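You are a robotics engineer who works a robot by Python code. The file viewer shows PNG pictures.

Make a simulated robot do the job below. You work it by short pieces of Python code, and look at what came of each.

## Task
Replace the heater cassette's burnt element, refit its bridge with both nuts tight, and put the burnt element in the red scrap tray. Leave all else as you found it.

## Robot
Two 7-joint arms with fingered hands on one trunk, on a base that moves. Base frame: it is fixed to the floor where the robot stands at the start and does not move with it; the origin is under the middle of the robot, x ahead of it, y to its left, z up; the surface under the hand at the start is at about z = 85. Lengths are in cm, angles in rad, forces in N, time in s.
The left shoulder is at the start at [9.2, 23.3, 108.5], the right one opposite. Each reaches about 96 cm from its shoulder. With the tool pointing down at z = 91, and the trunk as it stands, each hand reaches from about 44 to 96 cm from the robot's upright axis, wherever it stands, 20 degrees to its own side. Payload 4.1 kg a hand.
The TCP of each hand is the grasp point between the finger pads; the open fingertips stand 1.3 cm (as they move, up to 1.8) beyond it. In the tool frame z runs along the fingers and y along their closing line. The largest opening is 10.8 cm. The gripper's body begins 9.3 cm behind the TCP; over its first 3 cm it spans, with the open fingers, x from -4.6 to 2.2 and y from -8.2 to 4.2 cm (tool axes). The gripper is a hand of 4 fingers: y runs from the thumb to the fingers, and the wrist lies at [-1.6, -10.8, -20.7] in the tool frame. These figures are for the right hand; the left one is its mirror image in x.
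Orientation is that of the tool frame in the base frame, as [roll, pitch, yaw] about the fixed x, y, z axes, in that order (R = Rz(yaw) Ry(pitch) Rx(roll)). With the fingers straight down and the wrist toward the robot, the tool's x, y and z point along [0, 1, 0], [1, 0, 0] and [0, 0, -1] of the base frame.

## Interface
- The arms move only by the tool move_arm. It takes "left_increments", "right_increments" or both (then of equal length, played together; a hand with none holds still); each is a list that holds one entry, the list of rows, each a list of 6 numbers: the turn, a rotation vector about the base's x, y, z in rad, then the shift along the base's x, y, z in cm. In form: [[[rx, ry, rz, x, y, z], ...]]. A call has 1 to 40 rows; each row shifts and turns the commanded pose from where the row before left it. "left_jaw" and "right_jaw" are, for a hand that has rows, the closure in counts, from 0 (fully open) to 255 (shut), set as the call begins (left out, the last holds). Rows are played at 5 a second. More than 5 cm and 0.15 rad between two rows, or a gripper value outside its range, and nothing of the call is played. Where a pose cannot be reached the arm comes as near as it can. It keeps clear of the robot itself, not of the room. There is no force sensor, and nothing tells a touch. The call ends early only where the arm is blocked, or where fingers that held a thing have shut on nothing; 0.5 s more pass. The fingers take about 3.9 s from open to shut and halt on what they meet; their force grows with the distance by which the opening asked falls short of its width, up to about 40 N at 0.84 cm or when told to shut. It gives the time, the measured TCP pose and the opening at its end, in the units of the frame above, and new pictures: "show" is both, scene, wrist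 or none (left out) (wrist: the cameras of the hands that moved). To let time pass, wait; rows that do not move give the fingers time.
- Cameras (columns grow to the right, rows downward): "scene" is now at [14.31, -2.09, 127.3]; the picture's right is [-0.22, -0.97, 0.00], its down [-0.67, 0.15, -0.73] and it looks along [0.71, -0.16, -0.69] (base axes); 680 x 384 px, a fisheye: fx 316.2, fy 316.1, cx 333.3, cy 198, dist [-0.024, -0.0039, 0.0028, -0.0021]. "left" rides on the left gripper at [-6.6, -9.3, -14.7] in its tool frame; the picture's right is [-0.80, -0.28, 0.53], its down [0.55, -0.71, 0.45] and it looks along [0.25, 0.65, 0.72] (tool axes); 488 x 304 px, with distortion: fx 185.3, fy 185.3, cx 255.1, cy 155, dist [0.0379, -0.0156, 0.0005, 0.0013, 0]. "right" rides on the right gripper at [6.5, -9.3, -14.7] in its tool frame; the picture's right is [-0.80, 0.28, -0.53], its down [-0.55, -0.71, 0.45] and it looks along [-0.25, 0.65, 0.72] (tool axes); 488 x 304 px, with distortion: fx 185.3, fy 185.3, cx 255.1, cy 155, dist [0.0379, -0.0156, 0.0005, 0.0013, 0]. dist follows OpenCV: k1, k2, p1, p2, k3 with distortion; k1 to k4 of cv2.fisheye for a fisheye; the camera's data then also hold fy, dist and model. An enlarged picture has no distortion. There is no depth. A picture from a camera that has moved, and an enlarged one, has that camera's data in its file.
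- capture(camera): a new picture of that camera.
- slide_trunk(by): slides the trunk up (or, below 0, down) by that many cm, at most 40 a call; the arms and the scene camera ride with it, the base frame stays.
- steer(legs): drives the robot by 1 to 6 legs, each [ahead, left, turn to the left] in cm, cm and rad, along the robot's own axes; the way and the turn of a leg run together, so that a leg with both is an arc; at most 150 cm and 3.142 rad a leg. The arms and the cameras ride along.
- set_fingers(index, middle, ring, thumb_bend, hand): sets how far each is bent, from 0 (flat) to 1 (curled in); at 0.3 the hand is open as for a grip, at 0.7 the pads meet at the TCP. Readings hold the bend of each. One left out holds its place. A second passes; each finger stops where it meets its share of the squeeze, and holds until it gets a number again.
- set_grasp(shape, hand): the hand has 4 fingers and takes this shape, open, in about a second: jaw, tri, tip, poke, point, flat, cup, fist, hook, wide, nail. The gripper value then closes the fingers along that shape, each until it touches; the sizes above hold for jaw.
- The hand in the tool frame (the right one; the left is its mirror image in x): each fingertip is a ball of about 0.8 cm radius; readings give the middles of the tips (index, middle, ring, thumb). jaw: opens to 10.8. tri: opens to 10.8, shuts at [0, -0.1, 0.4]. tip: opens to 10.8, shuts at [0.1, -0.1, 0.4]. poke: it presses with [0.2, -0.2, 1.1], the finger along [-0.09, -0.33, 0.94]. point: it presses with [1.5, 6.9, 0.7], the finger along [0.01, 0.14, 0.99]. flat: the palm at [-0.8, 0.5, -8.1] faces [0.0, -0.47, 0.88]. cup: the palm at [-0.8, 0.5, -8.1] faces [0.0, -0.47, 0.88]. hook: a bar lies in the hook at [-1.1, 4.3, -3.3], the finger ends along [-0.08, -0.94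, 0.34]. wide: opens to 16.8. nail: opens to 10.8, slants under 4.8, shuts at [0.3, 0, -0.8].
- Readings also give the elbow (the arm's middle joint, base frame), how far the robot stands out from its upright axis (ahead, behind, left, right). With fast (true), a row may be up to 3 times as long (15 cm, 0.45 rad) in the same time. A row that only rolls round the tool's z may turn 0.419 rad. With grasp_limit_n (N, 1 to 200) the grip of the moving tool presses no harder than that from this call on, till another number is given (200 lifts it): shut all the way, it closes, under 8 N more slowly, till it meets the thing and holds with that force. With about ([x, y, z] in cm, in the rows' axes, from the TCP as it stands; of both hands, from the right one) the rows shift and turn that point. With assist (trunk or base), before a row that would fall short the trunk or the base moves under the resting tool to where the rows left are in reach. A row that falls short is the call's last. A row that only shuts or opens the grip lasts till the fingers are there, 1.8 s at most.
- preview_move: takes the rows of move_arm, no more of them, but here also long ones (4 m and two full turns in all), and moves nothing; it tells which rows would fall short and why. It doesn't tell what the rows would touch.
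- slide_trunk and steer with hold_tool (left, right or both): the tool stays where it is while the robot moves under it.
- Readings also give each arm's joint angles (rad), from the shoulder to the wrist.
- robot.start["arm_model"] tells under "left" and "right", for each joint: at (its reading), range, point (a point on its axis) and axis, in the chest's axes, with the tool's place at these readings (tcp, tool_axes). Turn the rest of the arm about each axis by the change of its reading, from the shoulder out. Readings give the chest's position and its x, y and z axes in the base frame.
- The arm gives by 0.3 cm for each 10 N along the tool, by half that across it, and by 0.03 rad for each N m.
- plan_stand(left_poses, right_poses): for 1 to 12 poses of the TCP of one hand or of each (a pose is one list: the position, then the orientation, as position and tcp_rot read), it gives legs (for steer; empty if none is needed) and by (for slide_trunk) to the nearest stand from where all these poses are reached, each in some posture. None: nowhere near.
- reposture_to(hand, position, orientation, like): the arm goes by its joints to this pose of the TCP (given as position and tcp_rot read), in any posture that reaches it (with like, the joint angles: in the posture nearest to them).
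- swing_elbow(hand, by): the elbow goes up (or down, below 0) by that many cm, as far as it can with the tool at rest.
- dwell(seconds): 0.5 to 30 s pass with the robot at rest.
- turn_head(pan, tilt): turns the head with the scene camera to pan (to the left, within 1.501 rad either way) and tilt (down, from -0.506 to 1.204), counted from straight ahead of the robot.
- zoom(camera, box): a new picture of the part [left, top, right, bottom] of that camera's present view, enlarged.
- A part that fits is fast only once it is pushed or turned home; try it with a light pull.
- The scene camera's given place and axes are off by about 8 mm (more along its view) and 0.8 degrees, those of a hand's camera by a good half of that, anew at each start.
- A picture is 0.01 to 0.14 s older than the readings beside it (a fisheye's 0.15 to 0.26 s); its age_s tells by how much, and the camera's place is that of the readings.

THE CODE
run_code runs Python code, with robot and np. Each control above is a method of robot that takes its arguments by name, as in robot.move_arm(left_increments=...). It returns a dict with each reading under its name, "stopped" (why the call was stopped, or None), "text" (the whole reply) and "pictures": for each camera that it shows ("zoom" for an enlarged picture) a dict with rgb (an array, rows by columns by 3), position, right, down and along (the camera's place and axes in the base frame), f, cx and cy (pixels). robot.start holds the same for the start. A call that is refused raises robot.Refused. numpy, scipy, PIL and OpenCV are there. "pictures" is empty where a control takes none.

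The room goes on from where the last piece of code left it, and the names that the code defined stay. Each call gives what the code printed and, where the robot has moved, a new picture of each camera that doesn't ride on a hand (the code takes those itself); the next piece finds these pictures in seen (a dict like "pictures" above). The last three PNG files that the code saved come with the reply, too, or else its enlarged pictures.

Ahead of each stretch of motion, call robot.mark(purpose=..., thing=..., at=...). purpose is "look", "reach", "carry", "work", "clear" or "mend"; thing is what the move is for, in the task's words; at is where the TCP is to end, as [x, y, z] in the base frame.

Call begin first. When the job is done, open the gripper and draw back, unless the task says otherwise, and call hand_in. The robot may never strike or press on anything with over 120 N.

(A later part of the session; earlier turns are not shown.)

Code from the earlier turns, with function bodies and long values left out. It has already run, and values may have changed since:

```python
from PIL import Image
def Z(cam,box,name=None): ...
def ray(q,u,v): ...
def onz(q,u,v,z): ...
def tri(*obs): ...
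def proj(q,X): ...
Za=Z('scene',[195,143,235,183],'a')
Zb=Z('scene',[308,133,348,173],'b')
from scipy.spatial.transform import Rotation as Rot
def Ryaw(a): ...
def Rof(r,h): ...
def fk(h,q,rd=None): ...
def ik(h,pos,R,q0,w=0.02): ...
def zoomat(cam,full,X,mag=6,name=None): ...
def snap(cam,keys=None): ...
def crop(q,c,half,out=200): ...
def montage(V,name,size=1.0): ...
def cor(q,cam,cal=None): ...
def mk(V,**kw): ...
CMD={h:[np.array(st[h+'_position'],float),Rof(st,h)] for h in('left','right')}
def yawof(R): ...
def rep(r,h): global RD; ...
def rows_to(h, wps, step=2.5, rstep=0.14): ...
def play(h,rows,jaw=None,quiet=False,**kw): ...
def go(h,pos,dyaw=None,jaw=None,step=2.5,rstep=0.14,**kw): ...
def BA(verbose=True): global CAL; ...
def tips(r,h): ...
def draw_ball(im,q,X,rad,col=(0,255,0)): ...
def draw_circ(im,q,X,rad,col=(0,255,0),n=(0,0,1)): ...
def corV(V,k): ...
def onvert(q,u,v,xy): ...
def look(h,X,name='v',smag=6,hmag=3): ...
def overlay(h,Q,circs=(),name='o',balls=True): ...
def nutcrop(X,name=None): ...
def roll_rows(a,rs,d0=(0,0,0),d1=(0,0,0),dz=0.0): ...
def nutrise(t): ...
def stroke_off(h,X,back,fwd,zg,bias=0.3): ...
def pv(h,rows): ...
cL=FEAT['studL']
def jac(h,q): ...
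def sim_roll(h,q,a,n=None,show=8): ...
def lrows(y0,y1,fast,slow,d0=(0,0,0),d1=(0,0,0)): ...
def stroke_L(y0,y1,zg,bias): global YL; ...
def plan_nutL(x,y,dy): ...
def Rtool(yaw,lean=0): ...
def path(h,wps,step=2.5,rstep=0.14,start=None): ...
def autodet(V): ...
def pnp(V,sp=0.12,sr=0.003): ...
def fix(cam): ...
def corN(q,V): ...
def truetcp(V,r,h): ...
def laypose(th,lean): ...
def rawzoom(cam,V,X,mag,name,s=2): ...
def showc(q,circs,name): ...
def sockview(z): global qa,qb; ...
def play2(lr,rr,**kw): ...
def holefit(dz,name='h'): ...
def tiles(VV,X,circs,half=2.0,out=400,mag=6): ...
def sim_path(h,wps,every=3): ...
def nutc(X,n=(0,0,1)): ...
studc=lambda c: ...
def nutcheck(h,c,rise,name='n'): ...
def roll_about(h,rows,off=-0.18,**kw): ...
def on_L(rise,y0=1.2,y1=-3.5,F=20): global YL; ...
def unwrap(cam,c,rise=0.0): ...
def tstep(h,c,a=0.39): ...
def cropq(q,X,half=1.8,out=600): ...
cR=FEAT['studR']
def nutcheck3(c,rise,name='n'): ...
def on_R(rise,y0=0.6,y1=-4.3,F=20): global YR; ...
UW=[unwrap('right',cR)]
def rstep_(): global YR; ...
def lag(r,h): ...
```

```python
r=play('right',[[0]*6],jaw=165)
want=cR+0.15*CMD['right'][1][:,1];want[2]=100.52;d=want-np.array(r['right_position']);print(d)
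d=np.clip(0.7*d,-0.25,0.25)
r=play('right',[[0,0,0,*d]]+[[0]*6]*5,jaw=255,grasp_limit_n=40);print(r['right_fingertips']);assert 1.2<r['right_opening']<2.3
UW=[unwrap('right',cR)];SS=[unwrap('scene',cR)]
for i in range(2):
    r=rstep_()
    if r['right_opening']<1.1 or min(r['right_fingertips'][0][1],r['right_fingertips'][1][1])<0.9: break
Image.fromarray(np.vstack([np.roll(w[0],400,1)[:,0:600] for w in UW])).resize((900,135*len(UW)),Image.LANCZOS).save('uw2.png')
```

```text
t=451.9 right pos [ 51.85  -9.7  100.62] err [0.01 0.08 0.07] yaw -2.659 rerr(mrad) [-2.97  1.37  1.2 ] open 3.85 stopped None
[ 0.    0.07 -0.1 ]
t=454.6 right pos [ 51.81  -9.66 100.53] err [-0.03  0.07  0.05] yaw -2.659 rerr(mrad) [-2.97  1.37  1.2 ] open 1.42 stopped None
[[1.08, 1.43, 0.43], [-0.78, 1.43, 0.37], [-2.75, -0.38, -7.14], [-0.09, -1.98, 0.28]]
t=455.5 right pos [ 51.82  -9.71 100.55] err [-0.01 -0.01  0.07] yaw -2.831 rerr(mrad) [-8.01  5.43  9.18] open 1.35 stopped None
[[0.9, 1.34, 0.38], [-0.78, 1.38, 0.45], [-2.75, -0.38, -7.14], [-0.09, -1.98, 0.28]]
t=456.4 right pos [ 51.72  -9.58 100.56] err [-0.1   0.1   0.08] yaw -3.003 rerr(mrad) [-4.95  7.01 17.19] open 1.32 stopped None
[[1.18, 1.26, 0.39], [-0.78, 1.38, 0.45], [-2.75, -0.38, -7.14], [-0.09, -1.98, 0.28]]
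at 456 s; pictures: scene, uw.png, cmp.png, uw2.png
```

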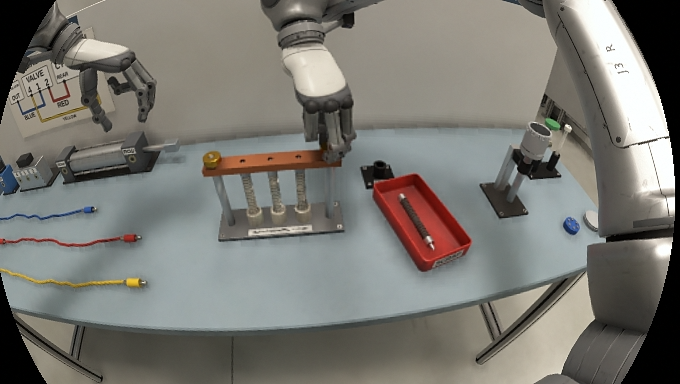

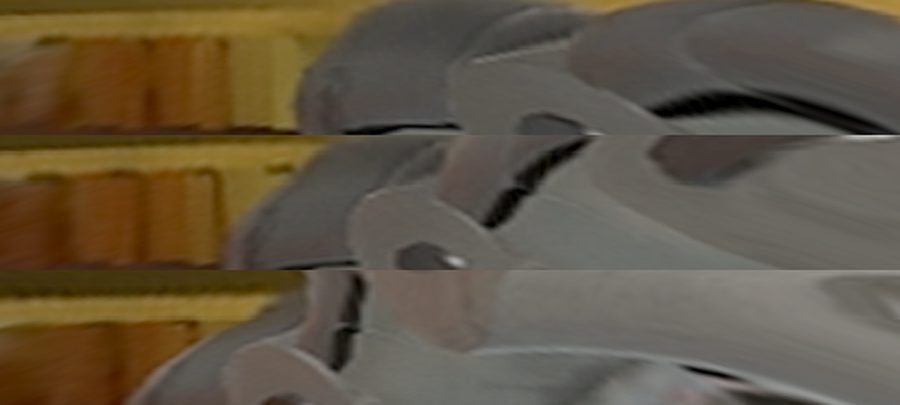

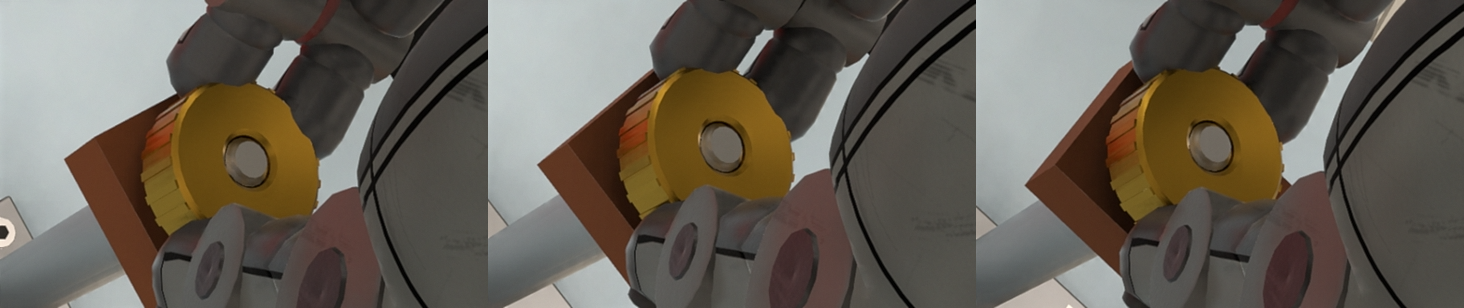

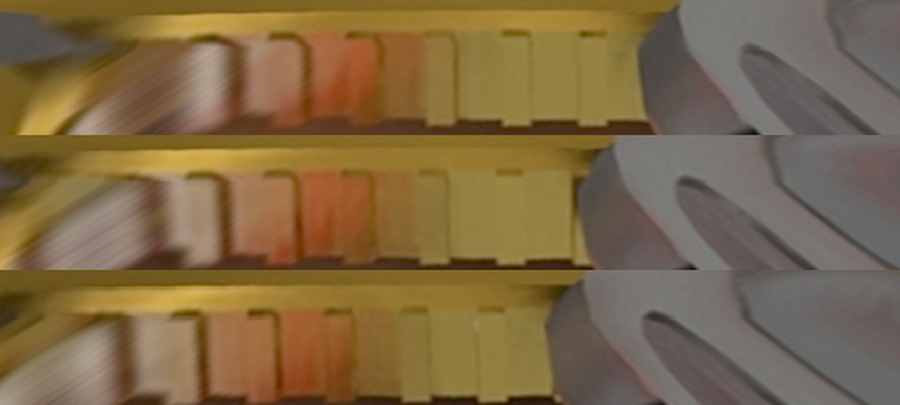

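```python
robot.mark(purpose='clear',thing='right nut',at=[50,-25,112])
r=play('right',[[0]*6],jaw=140)
if r['right_opening']<4: r=play('right',[[0]*6]*2)
p=CMD['right'][0].copy()
r=play('right',path('right',[(p+[0,0,1],None),(p+[0,0,3.6],None)],step=1.4))
rr=path('right',[([51.5,-13,108],Rtool(-2.8)),([50,-25,112],Rtool(-2.0))],step=2.2,rstep=0.12)
r=play2([[0]*6],rr,left_jaw=0,right_jaw=0)
print(r['left_opening'],r['right_opening'])
F1=Z('scene',[185,125,365,255],'a');F2=Z('scene',[340,105,490,280],'b')
full=robot.capture(camera='scene')['pictures']['scene']
ims=[]
for q0,c_ in((Za,cL),(Zb,cR)):
    qn=zoomat('scene',cor(full,'scene'),c_,12)
    ims.append(np.hstack([cropq(q0,c_-[0,0,1.4],2.8,500),cropq(qn,c_-[0,0,1.4],2.8,500)]));print(nutrise(cropq(q0,c_,2.5,500)),nutrise(cropq(qn,c_,2.5,500)))
Image.fromarray(np.vstack(ims)).save('c.png')
```

```text
t=458.0 right pos [ 51.83  -9.44 100.55] err [0.01 0.24 0.07] yaw -3.021 rerr(mrad) [-1.79  6.42 -0.8 ] open 4.93 stopped None
t=459.0 right pos [ 51.74  -9.67 104.05] err [-0.08  0.01 -0.03] yaw -3.021 rerr(mrad) [-1.67  5.43 -0.8 ] open 4.91 stopped None
t=462.2 left pos [ 57.8   21.4  107.91] err [-0.2   0.4  -0.09] yaw -1.405 rerr(mrad) [-1.91  1.7  -4.79] open 10.46 stopped None
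t=462.2 right pos [ 49.93 -25.05 112.09] err [-0.07 -0.05  0.09] yaw -1.999 rerr(mrad) [-4.67  3.23  1.21] open 10.37 stopped None
10.46 10.37
0.011627906976744186 0.011627906976744186
0.011627906976744186 0.011627906976744186
at 462 s; pictures: scene, a.png, b.png, c.png
```

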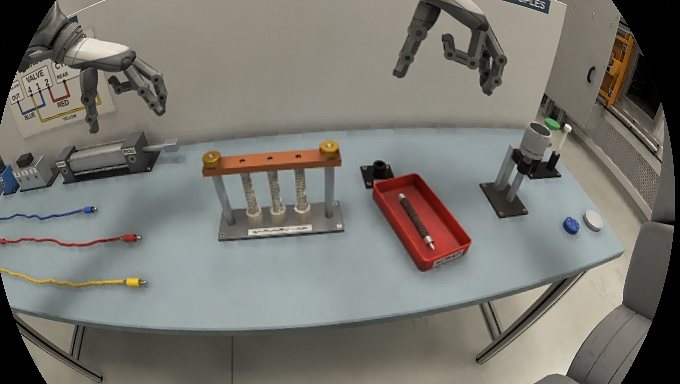

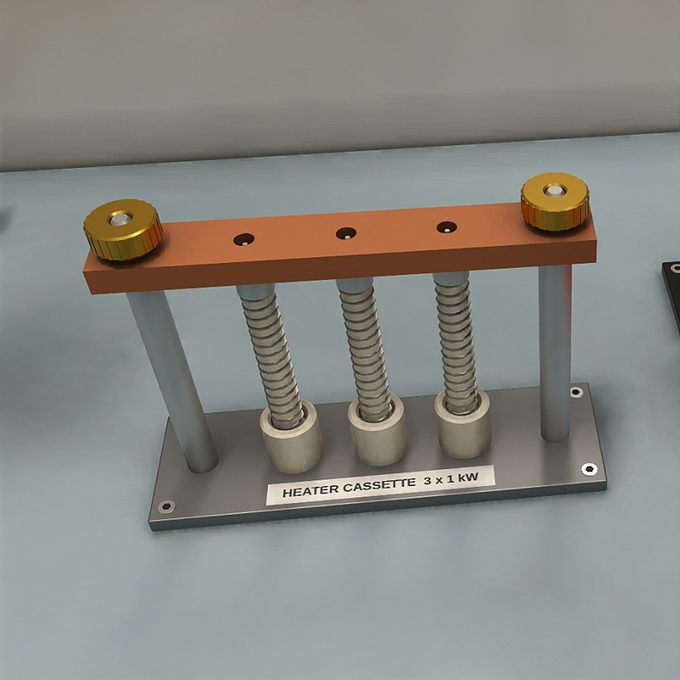

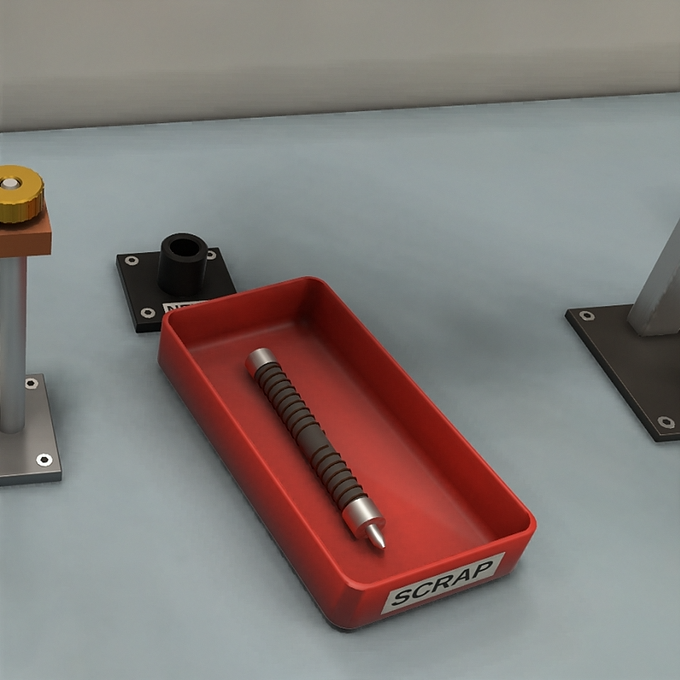

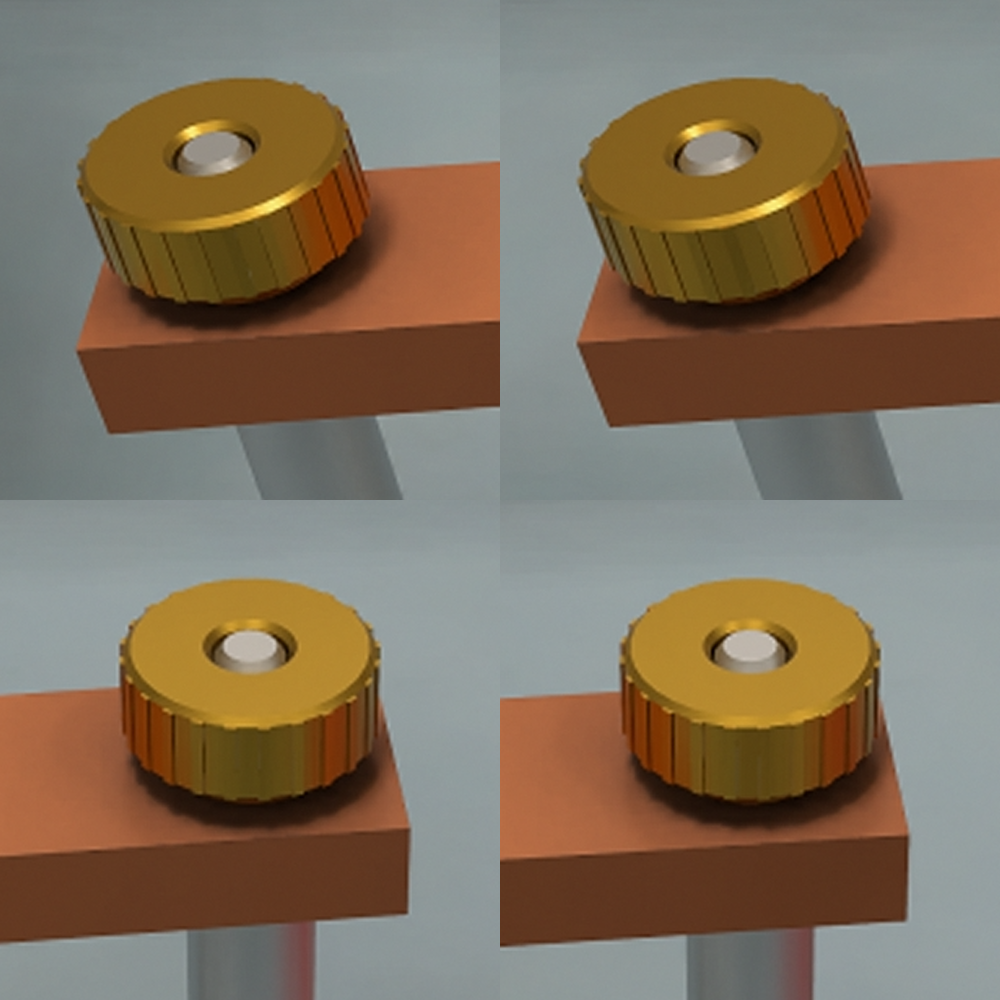

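Request:
hand_in()

```text
Handed in.
```

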